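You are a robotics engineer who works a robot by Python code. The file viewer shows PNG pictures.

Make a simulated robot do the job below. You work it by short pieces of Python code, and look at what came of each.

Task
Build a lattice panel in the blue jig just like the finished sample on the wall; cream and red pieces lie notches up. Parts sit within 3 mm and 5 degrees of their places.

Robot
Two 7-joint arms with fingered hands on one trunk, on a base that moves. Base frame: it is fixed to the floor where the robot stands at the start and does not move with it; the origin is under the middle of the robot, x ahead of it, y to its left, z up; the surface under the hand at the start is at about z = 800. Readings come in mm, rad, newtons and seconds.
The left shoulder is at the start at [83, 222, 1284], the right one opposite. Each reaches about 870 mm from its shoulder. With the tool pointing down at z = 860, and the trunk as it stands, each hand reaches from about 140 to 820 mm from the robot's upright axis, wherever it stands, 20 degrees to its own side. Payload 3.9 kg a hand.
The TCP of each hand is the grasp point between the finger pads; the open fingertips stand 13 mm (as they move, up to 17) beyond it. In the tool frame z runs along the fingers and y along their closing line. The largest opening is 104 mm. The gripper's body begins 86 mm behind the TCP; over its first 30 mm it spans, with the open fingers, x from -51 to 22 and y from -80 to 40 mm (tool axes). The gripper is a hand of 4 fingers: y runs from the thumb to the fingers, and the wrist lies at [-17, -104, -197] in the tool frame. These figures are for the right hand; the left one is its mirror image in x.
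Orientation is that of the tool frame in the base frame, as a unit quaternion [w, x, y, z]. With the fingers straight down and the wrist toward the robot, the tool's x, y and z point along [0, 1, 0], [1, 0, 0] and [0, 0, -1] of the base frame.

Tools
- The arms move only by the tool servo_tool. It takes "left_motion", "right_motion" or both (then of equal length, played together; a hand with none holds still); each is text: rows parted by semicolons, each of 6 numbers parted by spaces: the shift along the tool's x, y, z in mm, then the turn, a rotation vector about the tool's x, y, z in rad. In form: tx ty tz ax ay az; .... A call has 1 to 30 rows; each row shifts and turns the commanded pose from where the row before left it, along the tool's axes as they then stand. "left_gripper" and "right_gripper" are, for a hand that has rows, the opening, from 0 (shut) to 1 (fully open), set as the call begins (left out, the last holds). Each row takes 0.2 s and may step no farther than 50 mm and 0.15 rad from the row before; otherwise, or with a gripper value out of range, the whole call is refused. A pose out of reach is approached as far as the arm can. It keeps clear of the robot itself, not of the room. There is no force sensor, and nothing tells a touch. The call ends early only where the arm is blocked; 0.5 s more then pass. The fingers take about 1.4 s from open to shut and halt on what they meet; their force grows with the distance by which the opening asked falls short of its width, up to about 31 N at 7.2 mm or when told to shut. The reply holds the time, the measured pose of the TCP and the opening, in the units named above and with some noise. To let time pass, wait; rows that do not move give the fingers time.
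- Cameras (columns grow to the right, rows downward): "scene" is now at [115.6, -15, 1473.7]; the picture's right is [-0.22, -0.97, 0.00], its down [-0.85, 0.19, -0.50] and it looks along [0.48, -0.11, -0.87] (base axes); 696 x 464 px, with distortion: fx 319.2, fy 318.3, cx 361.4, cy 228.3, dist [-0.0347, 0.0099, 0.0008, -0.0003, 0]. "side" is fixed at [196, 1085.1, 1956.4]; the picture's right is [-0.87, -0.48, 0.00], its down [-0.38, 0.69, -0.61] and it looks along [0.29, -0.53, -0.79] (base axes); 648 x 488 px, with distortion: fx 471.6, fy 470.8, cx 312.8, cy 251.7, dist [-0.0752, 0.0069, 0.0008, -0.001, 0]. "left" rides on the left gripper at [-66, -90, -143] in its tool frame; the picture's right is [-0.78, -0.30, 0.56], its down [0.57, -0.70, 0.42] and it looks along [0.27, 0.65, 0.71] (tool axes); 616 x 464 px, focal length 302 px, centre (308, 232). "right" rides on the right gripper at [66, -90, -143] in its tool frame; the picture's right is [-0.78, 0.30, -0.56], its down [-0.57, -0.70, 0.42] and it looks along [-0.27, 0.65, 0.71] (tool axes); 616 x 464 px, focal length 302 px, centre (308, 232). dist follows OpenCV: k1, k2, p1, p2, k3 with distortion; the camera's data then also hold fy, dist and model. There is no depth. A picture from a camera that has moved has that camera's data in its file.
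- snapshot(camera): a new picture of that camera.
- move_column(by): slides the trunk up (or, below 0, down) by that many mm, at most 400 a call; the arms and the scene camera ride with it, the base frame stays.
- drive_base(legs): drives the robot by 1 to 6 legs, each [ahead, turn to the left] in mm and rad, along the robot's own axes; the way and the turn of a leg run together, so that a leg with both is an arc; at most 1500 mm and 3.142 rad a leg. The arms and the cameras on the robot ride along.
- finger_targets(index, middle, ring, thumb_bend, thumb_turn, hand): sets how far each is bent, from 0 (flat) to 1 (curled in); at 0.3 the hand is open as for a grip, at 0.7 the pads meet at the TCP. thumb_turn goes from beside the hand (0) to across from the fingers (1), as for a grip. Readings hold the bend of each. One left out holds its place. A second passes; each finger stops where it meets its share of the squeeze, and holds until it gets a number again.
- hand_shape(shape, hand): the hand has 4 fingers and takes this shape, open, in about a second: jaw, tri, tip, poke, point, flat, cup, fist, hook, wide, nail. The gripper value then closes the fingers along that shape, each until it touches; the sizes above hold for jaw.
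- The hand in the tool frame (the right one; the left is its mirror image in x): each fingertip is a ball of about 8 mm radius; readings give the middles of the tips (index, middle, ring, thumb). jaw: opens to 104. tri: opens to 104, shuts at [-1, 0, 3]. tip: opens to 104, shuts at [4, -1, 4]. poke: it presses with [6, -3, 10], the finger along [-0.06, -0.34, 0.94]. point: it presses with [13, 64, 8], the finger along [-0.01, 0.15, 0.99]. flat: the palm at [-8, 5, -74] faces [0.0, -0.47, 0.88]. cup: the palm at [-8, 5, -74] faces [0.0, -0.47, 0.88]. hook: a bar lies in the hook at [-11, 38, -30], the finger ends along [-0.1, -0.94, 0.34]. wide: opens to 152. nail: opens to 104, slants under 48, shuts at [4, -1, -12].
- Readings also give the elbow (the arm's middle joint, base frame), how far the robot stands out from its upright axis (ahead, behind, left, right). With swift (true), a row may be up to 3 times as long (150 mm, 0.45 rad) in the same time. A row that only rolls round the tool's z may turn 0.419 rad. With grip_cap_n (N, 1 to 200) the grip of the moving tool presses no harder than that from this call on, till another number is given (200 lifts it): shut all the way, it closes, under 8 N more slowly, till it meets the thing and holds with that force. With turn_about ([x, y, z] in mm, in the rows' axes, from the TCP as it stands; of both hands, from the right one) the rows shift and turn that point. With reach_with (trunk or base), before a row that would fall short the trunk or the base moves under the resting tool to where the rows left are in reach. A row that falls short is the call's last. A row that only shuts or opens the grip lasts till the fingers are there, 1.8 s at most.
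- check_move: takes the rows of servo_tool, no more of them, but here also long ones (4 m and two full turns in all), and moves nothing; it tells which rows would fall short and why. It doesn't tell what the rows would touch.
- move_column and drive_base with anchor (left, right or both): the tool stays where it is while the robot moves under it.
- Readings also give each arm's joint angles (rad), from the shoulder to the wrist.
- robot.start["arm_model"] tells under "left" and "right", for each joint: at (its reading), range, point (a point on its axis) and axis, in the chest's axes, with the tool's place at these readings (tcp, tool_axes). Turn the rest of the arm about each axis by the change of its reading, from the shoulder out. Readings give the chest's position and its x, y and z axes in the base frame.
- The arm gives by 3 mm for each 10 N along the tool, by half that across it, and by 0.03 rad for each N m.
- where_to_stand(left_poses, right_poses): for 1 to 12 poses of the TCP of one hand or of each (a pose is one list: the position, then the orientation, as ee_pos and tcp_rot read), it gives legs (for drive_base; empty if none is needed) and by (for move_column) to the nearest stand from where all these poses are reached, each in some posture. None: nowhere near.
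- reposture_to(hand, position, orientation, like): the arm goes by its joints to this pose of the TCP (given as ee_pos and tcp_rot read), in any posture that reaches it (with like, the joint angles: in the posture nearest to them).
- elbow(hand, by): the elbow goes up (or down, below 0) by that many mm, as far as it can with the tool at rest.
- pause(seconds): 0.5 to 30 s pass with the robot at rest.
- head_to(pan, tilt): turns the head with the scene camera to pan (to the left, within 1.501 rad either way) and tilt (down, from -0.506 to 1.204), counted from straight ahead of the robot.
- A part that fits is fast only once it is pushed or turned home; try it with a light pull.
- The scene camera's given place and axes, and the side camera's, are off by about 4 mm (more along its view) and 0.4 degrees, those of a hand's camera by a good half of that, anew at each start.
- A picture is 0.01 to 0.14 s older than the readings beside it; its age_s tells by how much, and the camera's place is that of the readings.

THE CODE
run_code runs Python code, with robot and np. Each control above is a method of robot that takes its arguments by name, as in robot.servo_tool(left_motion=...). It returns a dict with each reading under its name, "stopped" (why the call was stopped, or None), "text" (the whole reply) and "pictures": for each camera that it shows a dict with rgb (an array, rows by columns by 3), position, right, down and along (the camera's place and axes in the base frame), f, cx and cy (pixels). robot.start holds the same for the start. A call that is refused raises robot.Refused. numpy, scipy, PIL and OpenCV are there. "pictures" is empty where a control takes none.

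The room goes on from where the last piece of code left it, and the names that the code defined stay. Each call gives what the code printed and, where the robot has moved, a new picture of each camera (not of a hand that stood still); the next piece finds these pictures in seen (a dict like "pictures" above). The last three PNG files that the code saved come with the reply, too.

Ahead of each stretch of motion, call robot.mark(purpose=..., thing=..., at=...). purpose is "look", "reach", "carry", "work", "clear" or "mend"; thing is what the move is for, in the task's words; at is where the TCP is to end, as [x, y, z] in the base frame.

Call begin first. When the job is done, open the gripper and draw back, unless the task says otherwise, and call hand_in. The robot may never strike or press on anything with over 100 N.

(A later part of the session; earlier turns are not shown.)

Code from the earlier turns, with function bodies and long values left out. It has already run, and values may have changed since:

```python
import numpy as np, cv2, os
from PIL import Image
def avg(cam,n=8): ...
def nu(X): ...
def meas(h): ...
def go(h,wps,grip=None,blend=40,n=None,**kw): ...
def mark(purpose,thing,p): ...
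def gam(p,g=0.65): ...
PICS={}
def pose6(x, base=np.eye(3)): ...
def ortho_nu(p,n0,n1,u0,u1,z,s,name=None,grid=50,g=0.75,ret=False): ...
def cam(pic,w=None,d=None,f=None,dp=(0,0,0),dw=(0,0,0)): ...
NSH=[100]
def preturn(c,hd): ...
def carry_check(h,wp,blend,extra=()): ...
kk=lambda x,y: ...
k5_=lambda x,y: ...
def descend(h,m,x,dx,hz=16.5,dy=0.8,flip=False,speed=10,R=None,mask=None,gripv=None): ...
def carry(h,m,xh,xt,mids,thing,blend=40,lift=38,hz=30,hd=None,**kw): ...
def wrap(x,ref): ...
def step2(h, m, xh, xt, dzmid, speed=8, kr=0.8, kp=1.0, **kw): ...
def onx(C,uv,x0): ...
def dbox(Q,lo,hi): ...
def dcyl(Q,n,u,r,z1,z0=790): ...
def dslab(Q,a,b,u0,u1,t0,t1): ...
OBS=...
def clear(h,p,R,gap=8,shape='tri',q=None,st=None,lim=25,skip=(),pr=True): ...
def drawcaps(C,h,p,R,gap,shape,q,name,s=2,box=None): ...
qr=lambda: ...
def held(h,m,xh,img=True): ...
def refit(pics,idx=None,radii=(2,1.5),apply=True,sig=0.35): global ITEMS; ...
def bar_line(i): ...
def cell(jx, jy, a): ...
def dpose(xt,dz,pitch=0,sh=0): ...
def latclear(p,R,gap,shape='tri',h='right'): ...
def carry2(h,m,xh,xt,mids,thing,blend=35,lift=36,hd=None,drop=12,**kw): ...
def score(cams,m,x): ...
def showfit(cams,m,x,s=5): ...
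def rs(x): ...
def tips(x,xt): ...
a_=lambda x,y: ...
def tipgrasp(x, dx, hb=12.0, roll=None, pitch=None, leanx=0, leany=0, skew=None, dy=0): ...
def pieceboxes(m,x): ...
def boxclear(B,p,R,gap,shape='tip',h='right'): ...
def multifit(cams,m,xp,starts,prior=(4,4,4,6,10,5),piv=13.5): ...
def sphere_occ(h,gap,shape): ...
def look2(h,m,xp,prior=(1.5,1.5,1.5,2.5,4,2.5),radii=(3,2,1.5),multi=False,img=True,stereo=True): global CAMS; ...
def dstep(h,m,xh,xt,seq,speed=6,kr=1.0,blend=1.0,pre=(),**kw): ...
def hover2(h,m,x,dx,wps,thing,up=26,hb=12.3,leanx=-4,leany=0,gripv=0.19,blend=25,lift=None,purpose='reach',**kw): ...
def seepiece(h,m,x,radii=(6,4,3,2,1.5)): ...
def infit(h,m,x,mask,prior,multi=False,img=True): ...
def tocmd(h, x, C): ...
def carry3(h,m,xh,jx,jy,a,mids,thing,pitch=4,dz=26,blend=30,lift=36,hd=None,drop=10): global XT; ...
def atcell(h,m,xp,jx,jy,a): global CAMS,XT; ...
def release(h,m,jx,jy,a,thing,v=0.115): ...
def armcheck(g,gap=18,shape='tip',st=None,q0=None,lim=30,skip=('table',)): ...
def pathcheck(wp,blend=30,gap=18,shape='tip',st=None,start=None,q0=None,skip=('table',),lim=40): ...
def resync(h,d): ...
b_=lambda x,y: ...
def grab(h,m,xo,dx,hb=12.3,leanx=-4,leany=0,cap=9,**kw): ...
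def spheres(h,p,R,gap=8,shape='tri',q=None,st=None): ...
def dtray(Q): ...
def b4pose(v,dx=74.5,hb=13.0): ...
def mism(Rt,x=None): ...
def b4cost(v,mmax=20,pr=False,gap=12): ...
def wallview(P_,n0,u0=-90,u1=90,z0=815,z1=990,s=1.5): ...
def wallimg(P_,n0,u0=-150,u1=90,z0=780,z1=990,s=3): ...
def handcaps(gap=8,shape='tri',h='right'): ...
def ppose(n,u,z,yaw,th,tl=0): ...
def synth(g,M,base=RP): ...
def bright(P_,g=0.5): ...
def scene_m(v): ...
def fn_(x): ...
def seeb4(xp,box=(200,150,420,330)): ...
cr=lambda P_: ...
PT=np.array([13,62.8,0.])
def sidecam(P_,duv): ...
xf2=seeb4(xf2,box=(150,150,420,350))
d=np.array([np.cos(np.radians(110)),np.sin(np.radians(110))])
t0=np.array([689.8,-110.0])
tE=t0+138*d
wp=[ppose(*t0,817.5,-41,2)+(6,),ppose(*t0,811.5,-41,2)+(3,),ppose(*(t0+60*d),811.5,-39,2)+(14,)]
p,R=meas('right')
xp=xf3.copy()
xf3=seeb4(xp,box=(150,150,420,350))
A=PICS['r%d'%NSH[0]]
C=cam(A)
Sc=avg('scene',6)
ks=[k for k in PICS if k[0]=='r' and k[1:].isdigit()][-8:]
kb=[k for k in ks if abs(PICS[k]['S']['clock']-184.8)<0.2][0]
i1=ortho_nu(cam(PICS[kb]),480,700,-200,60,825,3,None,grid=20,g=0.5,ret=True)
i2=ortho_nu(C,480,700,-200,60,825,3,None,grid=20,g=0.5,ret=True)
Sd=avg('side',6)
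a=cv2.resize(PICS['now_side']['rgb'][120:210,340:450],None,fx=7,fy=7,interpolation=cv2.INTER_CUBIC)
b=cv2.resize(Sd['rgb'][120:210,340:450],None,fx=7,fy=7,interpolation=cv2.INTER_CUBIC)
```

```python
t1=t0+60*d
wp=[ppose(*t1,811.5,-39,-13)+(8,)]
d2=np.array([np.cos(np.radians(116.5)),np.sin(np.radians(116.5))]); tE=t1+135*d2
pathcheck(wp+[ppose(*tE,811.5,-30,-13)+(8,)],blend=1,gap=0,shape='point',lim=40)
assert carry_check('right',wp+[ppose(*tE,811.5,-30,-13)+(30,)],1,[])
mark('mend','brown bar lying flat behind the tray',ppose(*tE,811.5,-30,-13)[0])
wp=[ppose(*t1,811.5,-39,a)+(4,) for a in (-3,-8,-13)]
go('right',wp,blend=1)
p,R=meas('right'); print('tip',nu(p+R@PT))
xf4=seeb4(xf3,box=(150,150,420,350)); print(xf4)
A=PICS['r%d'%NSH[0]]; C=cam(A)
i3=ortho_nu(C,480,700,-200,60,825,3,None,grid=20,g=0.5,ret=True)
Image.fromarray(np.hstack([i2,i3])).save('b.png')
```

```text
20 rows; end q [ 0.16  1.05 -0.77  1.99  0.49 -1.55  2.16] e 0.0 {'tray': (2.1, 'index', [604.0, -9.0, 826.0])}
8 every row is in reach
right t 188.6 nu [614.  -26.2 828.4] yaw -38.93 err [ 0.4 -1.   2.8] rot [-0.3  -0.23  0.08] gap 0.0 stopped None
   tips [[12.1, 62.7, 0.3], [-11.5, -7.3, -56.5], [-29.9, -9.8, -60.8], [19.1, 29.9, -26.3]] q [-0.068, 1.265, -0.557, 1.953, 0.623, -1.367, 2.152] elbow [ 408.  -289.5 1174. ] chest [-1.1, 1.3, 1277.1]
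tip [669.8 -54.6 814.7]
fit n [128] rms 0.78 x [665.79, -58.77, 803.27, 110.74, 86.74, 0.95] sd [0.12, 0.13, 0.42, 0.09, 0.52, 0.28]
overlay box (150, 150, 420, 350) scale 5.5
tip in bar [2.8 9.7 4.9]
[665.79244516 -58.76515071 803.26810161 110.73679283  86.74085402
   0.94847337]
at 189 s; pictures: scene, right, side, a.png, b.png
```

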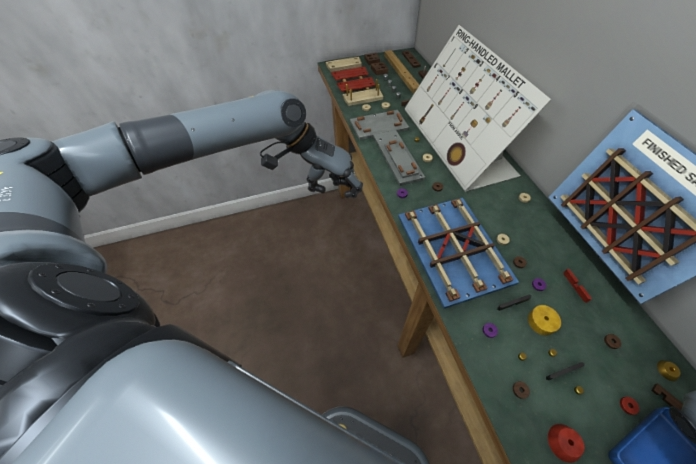

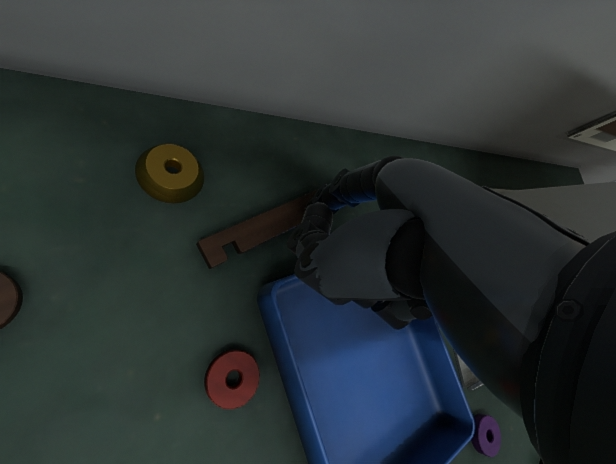

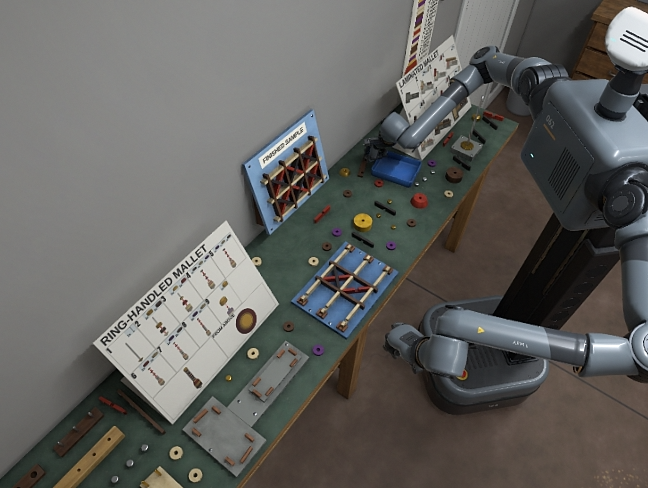

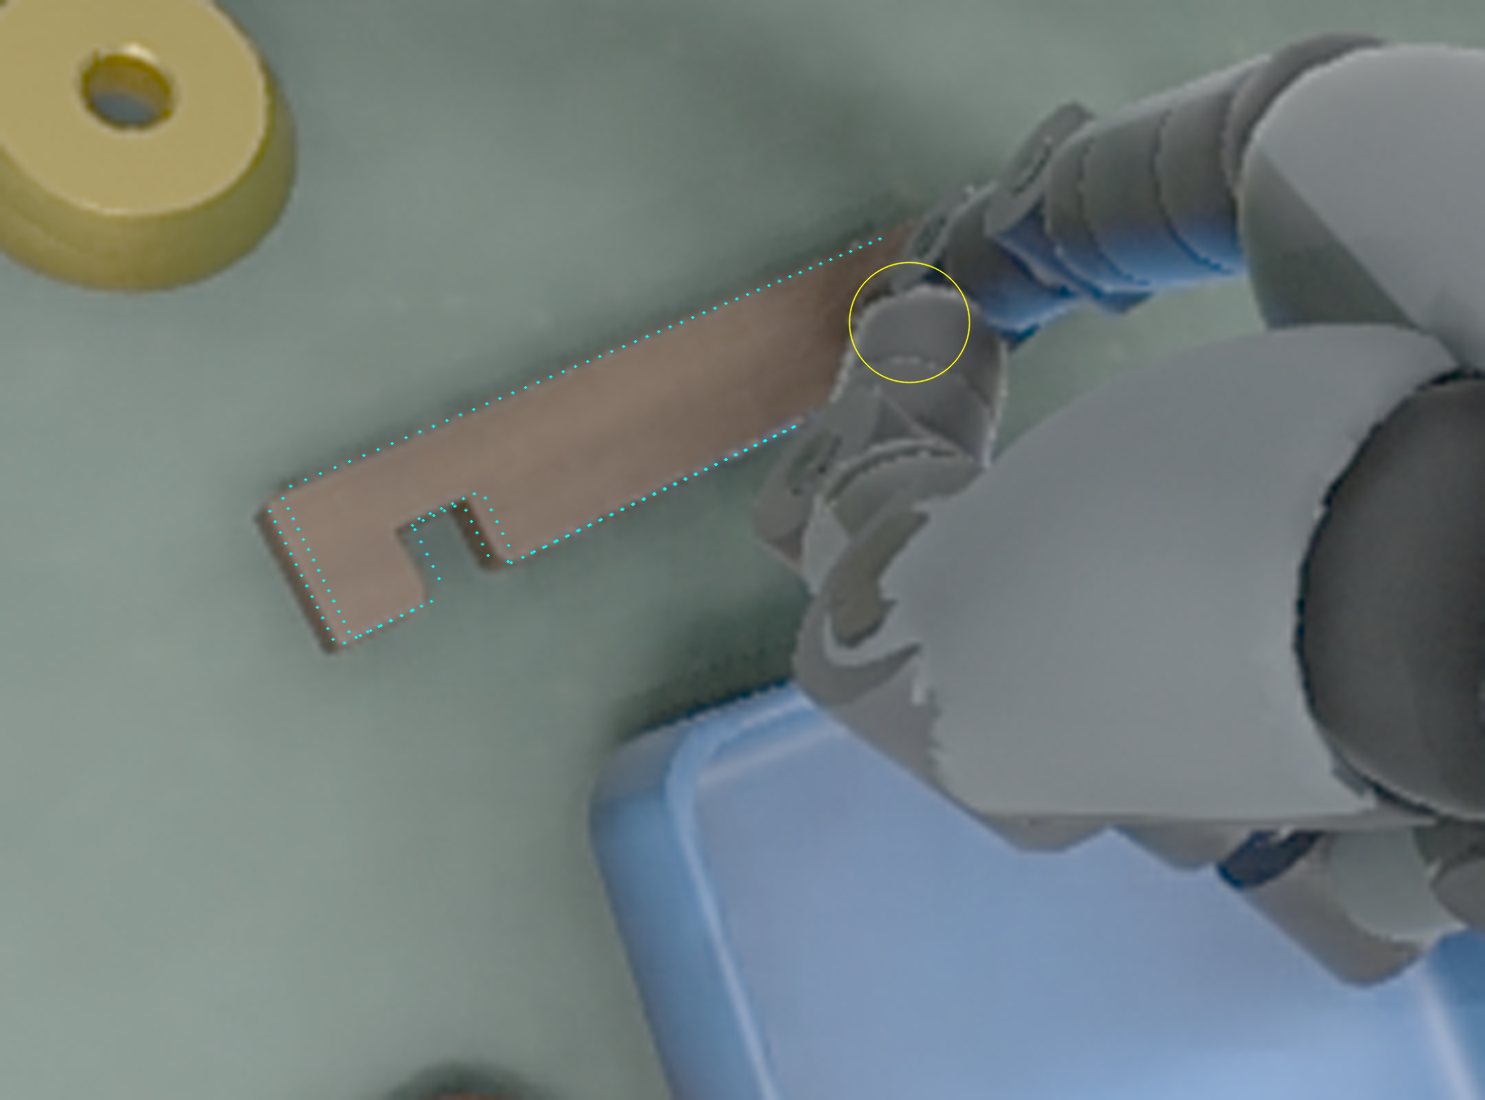

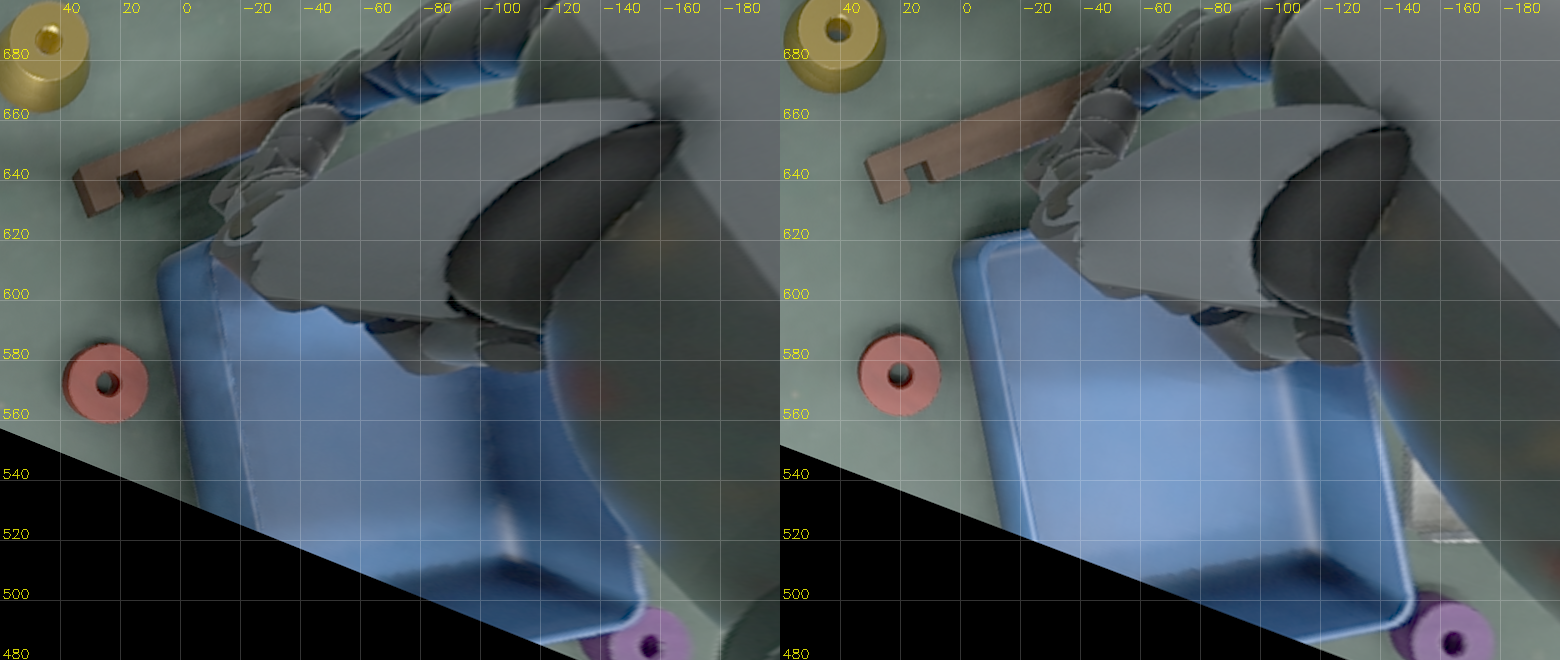

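```python
rows_=[]
for z in (825,833,841):
    a=ortho_nu(cam(PICS['r163']),520,680,-120,0,z,4,None,grid=20,g=0.5,ret=True)
    b=ortho_nu(cam(PICS['r168']),520,680,-120,0,z,4,None,grid=20,g=0.5,ret=True)
    c=ortho_nu(cam(PICS['r164']),520,680,-120,0,z,4,None,grid=20,g=0.5,ret=True)
    Image.fromarray(np.hstack([a,c,b])).save({825:'a.png',833:'b.png',841:'c.png'}[z])
print(nu(cam(PICS['r163'])['position']),nu(cam(PICS['r164'])['position']),nu(cam(PICS['r168'])['position']),nu(C['position']))
```

```text
[621.3 153.2 925.2] [632.5  61.6 958.3] [605.9  37.4 961.4] [609.2  61.2 990.7]
at 189 s; pictures: a.png, b.png, c.png
```

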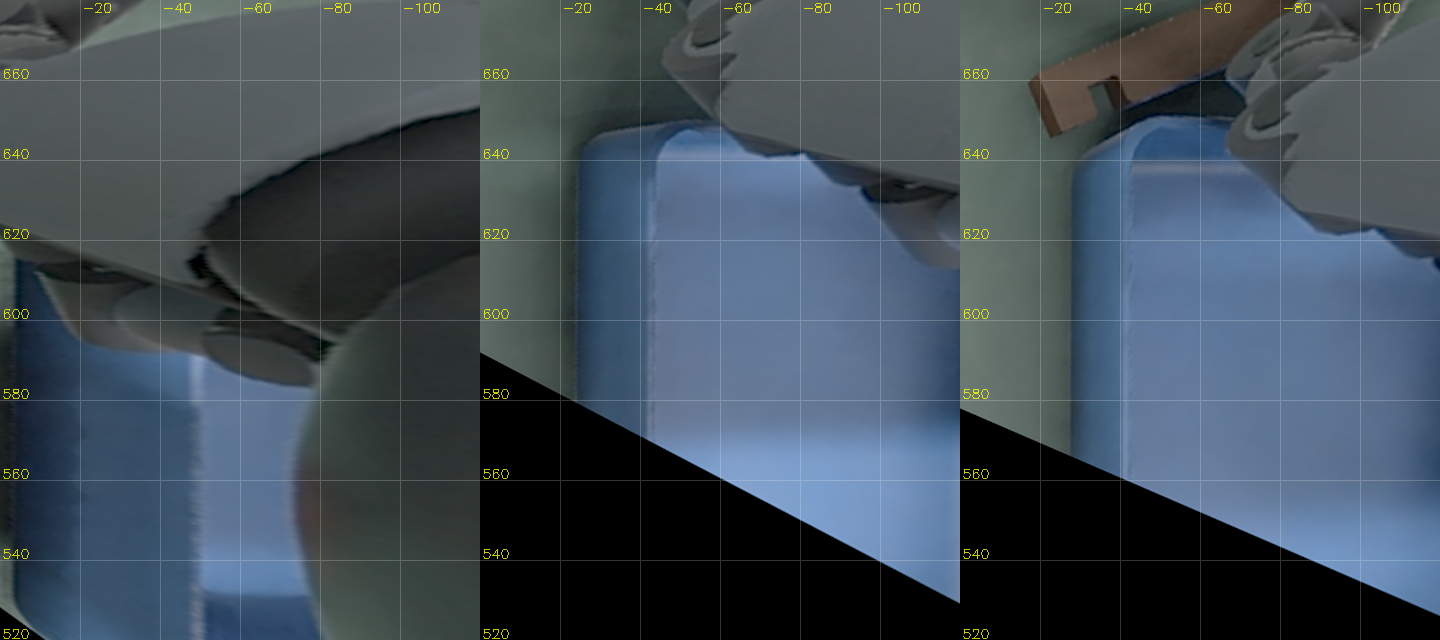

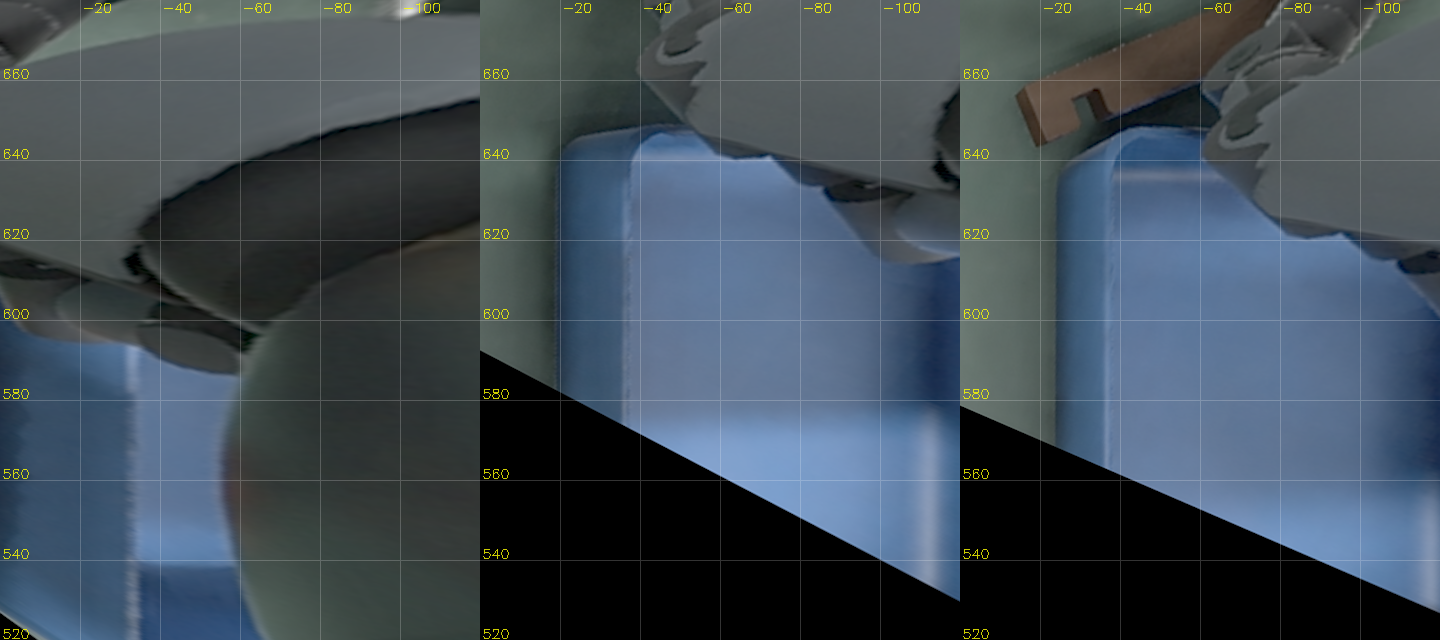

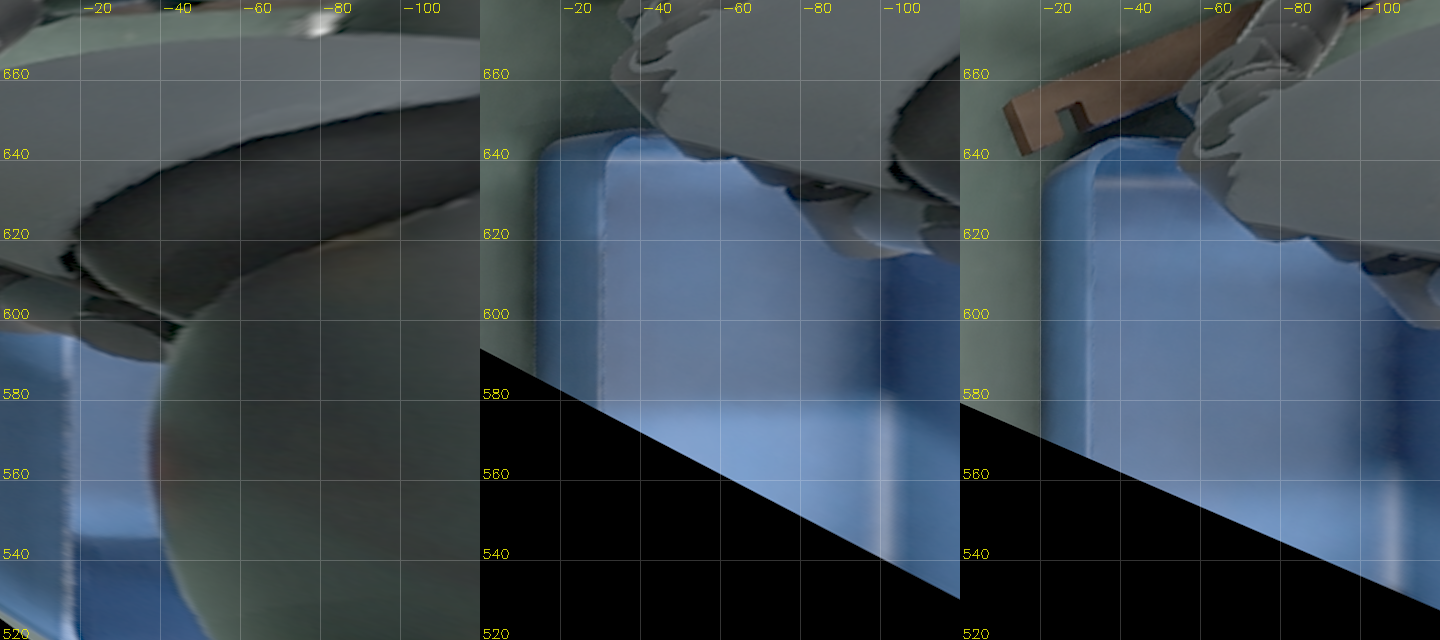

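```python
TRAY=[560,-79,10.0]
def dtray(Q):
    a=np.radians(TRAY[2]); D=Q[:,:2]-TRAY[:2]; L=np.c_[D[:,0]*np.cos(a)+D[:,1]*np.sin(a),-D[:,0]*np.sin(a)+D[:,1]*np.cos(a),Q[:,2]]
    return dbox(L,(-80,-62,790),(80,62,831))
OBS['tray']=dtray
wp=[ppose(*(t1+55*d2),811.5,-36,-13)+(14,)]
go('right',wp,blend=1)
p,R=meas('right'); print('tip',nu(p+R@PT))
xp=xf3.copy(); xp[:2]+=55*d2; xp[2]=804.3; xp[5]=0
xf4=seeb4(xp,box=(100,150,420,400)); print(xf4)
A=PICS['r%d'%NSH[0]]; C=cam(A)
i4=ortho_nu(C,480,700,-160,160,830.5,2.5,None,grid=20,g=0.5,ret=True)
i3=ortho_nu(cam(PICS['r%d'%(NSH[0]-1)]),480,700,-160,160,830.5,2.5,None,grid=20,g=0.5,ret=True)
Image.fromarray(np.hstack([i3,i4])).save('b.png')
```

```text
right t 190.0 nu [586.6  20.7 828.3] yaw -35.92 err [-1.  -0.4  2.7] rot [ 0.03 -0.07  0.07] gap 95.7 stopped None
   tips [[13.6, 62.9, 0.1], [-11.5, -7.3, -56.5], [-29.9, -9.8, -60.8], [19.1, 29.9, -26.3]] q [0.028, 1.192, -0.641, 1.99, 0.574, -1.45, 2.175] elbow [ 414.5 -270.7 1155.5] chest [-1.3, 1.1, 1276.9]
tip [643.8  -4.7 814.2]
fit n [56] rms 0.53 x [645.27, -8.06, 803.98, 111.69, 89.21, 0.09] sd [0.32, 0.71, 0.46, 0.19, 1.04, 0.3]
overlay box (100, 150, 420, 400) scale 4.5
tip in bar [3.9 9.  1.4]
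[645.27128092  -8.05516924 803.97708416 111.692646    89.21251383
   0.09384027]
at 190 s; pictures: scene, right, side, a.png, b.png
```

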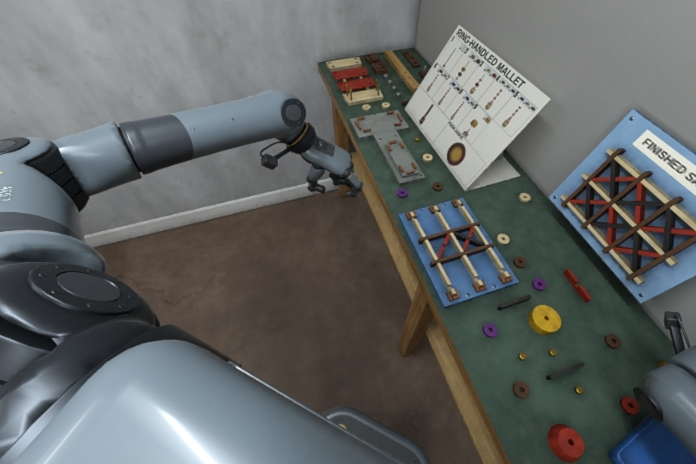

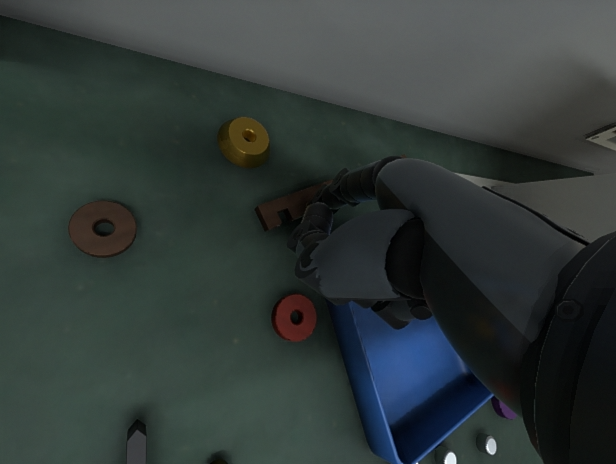

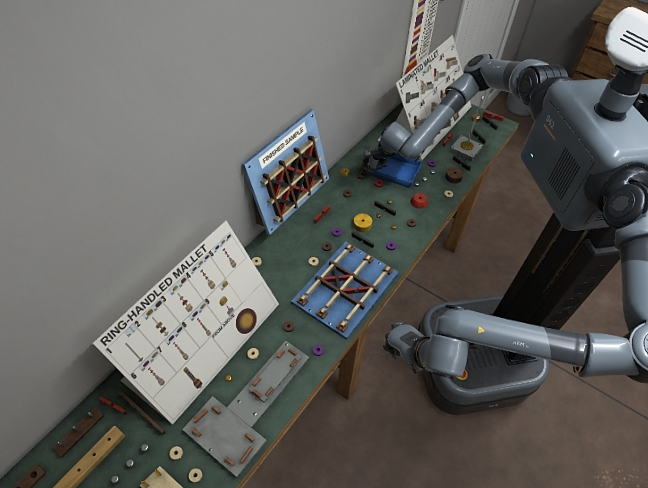

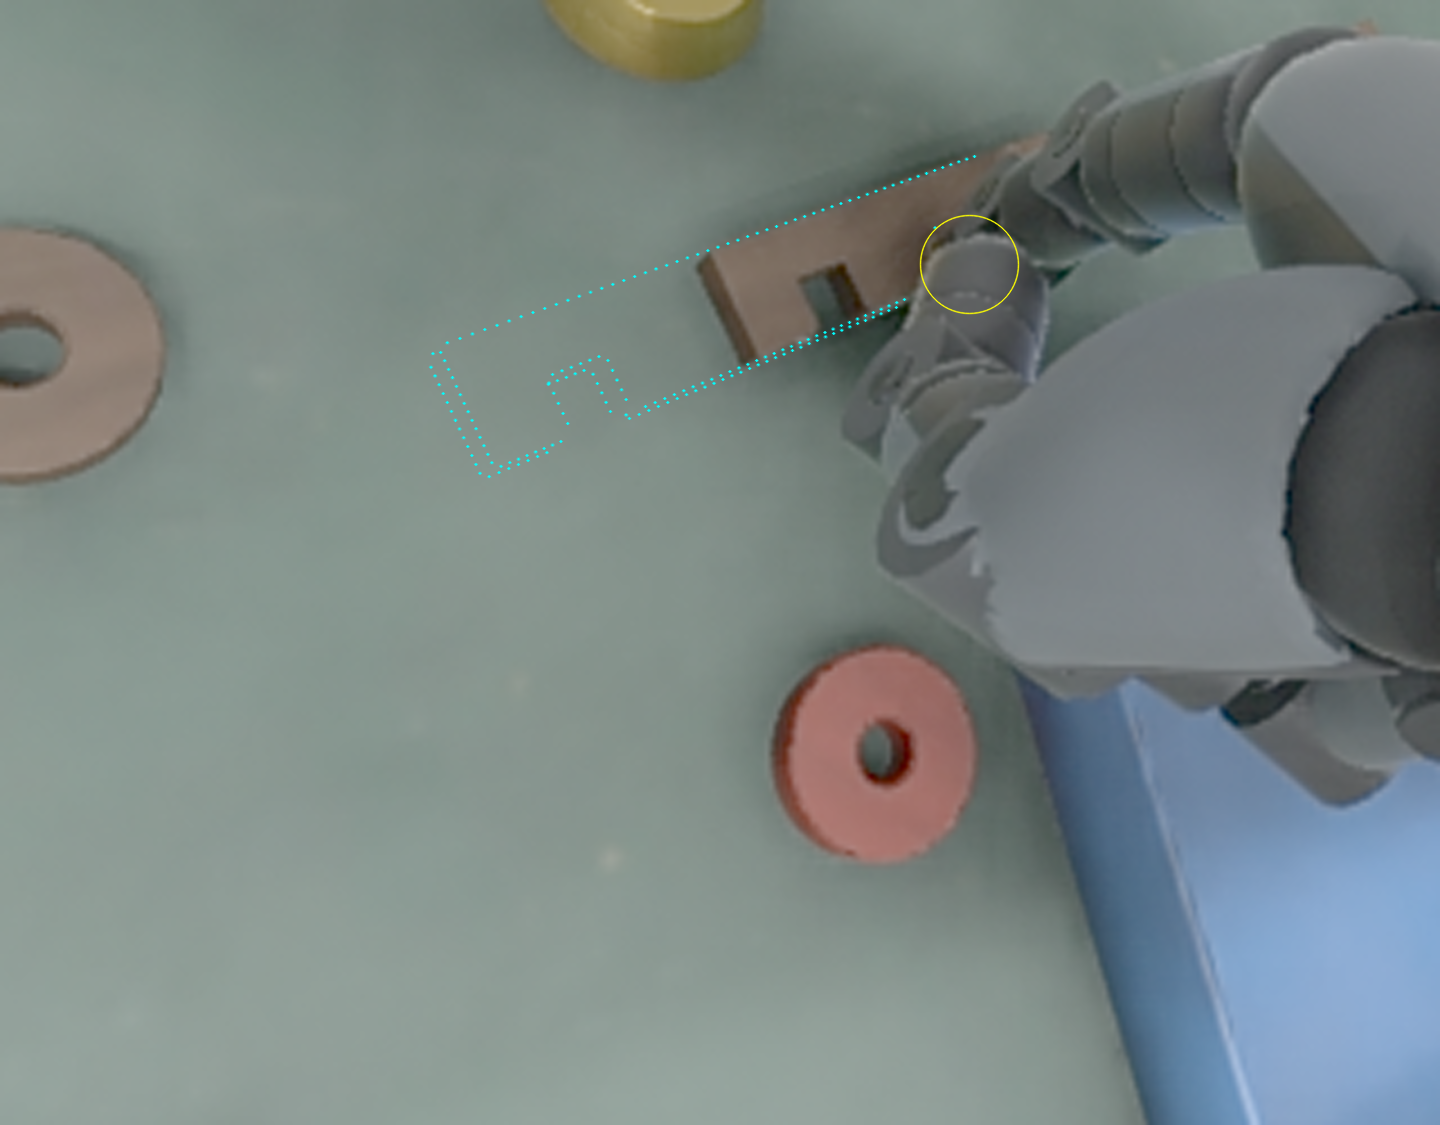

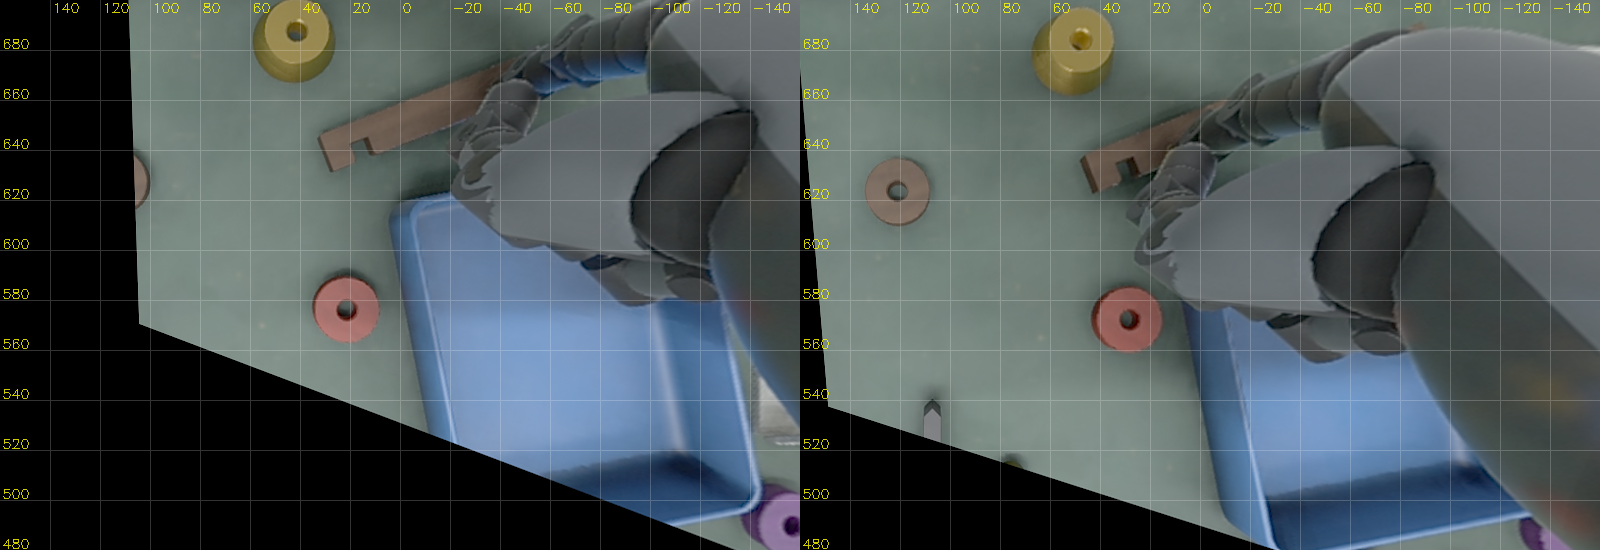

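```python
xp=xf4.copy(); xp[:2]-=44*np.array([np.cos(np.radians(111.7)),np.sin(np.radians(111.7))]); xp[2]=804.3; xp[4]=90; xp[5]=0
xf4=seeb4(xp,box=(200,150,420,330)); print(xf4)
p,R=pose6(xf4); t=nu(p+R@[68,0,6.0]); print('notch',t)
wp=[ppose(*(t1+55*d2),819,-36,-11)+(8,),ppose(t[0]+0.7,t[1],821,-36,6)+(15,),ppose(t[0]+0.7,t[1],818.5,-36,6)+(6,)]
pathcheck(wp+[ppose(t[0]+0.7,t[1],814,-36,6)+(4,),ppose(*(t[:2]+130*d2),814,-32,6)+(6,)],blend=3,gap=0,shape='point',lim=40)
mark('mend','brown bar lying flat behind the tray',wp[-1][0]-[0,0,7])
go('right',wp,blend=3)
p,R=meas('right'); print('tip',nu(p+R@PT))
xf4=seeb4(xf4,box=(200,150,420,330)); print(xf4); p,R=pose6(xf4); C=cam(PICS['r%d'%NSH[0]]); print('PT in bar',R.T@(C['tcp']+C['Rt']@PT-p))
```

```text
fit n [77] rms 0.79 x [661.12, -47.25, 803.95, 111.87, 88.23, 0.39] sd [0.28, 0.27, 0.44, 0.2, 0.91, 0.27]
overlay box (200, 150, 420, 330) scale 6.0
tip in bar [46.2  9.4  1.5]
[661.11500216 -47.2538317  803.95009929 111.87320713  88.22994678
   0.39107103]
notch [641.3  18.1 803.7]
27 rows; end q [ 0.38  0.71 -1.05  1.74  0.16 -1.86  2.33] e 0.0 {'tray': (8.1, 'index', [587.0, 21.0, 830.0]), 'yellow': (15.5, 'thumb', [523.0, 156.0, 807.0]), 'cap': (35.7, 'index', [584.0, 44.0, 811.0])}
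right t 191.6 nu [582.5  44.1 813.3] yaw -36.20 err [-1.3 -0.2  1.4] rot [ 0.2   0.15 -0.2 ] gap 95.7 stopped None
   tips [[13.6, 62.9, 0.1], [-11.5, -7.3, -56.5], [-29.9, -9.8, -60.8], [19.1, 29.9, -26.3]] q [0.18, 0.998, -0.895, 1.878, 0.209, -1.707, 2.316] elbow [ 414.5 -222.8 1110.8] chest [-0.5, 0.8, 1276.9]
tip [640.6  17.7 819.6]
fit n [45] rms 0.57 x [661.82, -48.17, 803.82, 111.65, 88.85, 0.62] sd [0.34, 0.57, 0.48, 0.17, 0.86, 0.28]
overlay box (200, 150, 420, 330) scale 6.0
tip in bar [69.3 15.5  6.6]
[661.81602405 -48.16758896 803.8190797  111.64568264  88.84625652
   0.61625983]
PT in bar [69.08254826 15.57698657  6.00893956]
at 192 s; pictures: scene, right, side, a.png
```

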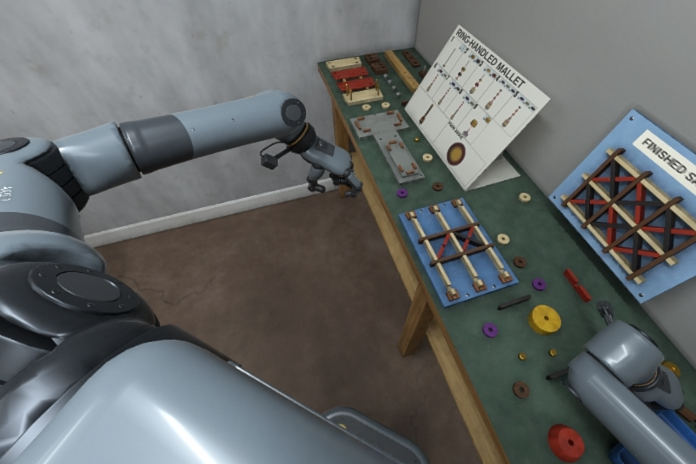

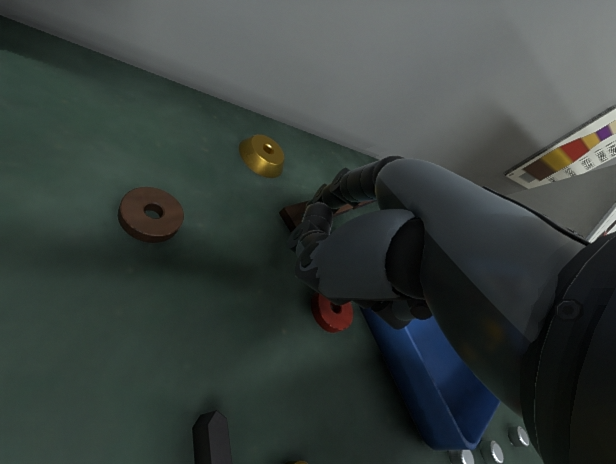

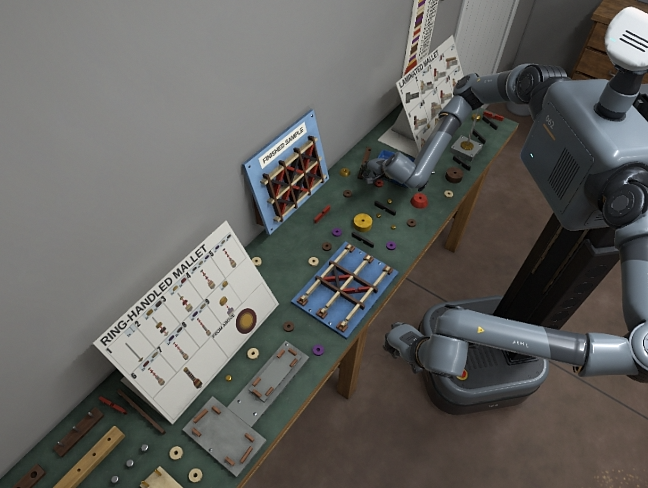

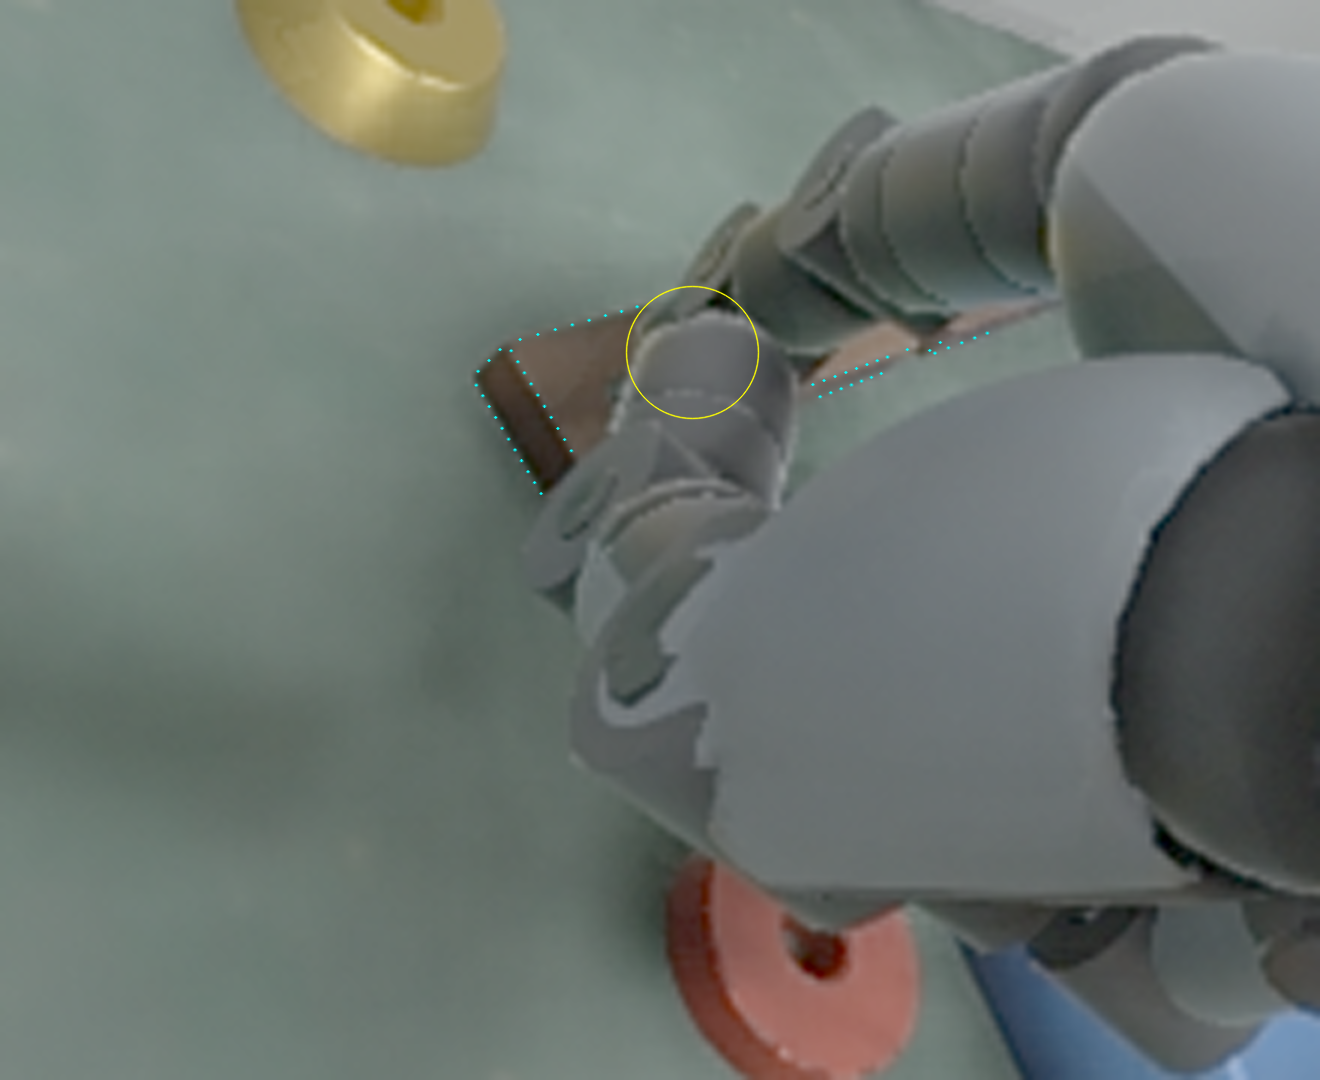

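```python
d2=np.array([np.cos(np.radians(117)),np.sin(np.radians(117))]); t2=np.array([t[0]+1.3,t[1]-0.8]); tE=t2+125*d2
wp=[ppose(*t2,810.8,-36,6)+(4,),ppose(*(t2+14*d2),810.8,-35,6)+(8,),ppose(*tE,810.8,-27,6)+(16,)]
pathcheck([(a+[0,0,3],b,c/2) for a,b,c in wp],blend=1,gap=0,shape='point',lim=40)
assert carry_check('right',wp,1,[])
mark('mend','brown bar lying flat behind the tray',wp[-1][0])
go('right',wp,blend=1)
p,R=meas('right'); print('tip',nu(p+R@PT))
xp=xf4.copy(); xp[:2]+=124*d2; xp[3]+=2
xf5=seeb4(xp,box=(200,150,420,330)); print(xf5)
```

```text
20 rows; end q [ 0.34  0.77 -1.05  1.8   0.12 -1.8   2.28] e 0.0 {'tray': (17.4, 'ring', [584.0, 44.0, 807.0]), 'yellow': (21.9, 'thumb', [524.0, 145.0, 807.0]), 'cap': (35.3, 'index', [584.0, 44.0, 807.0])}
12 every row is in reach
right t 194.5 nu [522.3 146.8 806.7] yaw -26.66 err [-2.   1.3  2.5] rot [ 0.06 -0.04  0.35] gap 95.7 stopped None
   tips [[13.0, 62.8, 0.0], [-11.5, -7.3, -56.5], [-29.9, -9.8, -60.8], [19.1, 29.9, -26.3]] q [0.347, 0.77, -1.065, 1.796, 0.12, -1.799, 2.283] elbow [ 411.5 -150.5 1073.5] chest [-0.8, 1.1, 1276.9]
tip [583.9 130.4 813.3]
fit n [38] rms 0.86 x [605.45, 61.45, 803.71, 111.08, 94.25, 0.7] sd [0.48, 0.58, 0.44, 0.36, 1.32, 0.25]
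overlay box (200, 150, 420, 330) scale 6.0
tip in bar [70.8  9.5  4.8]
[605.44530871  61.44885076 803.70884246 111.07792333  94.25166015
   0.70495573]
at 194 s; pictures: scene, right, side, a.png
```

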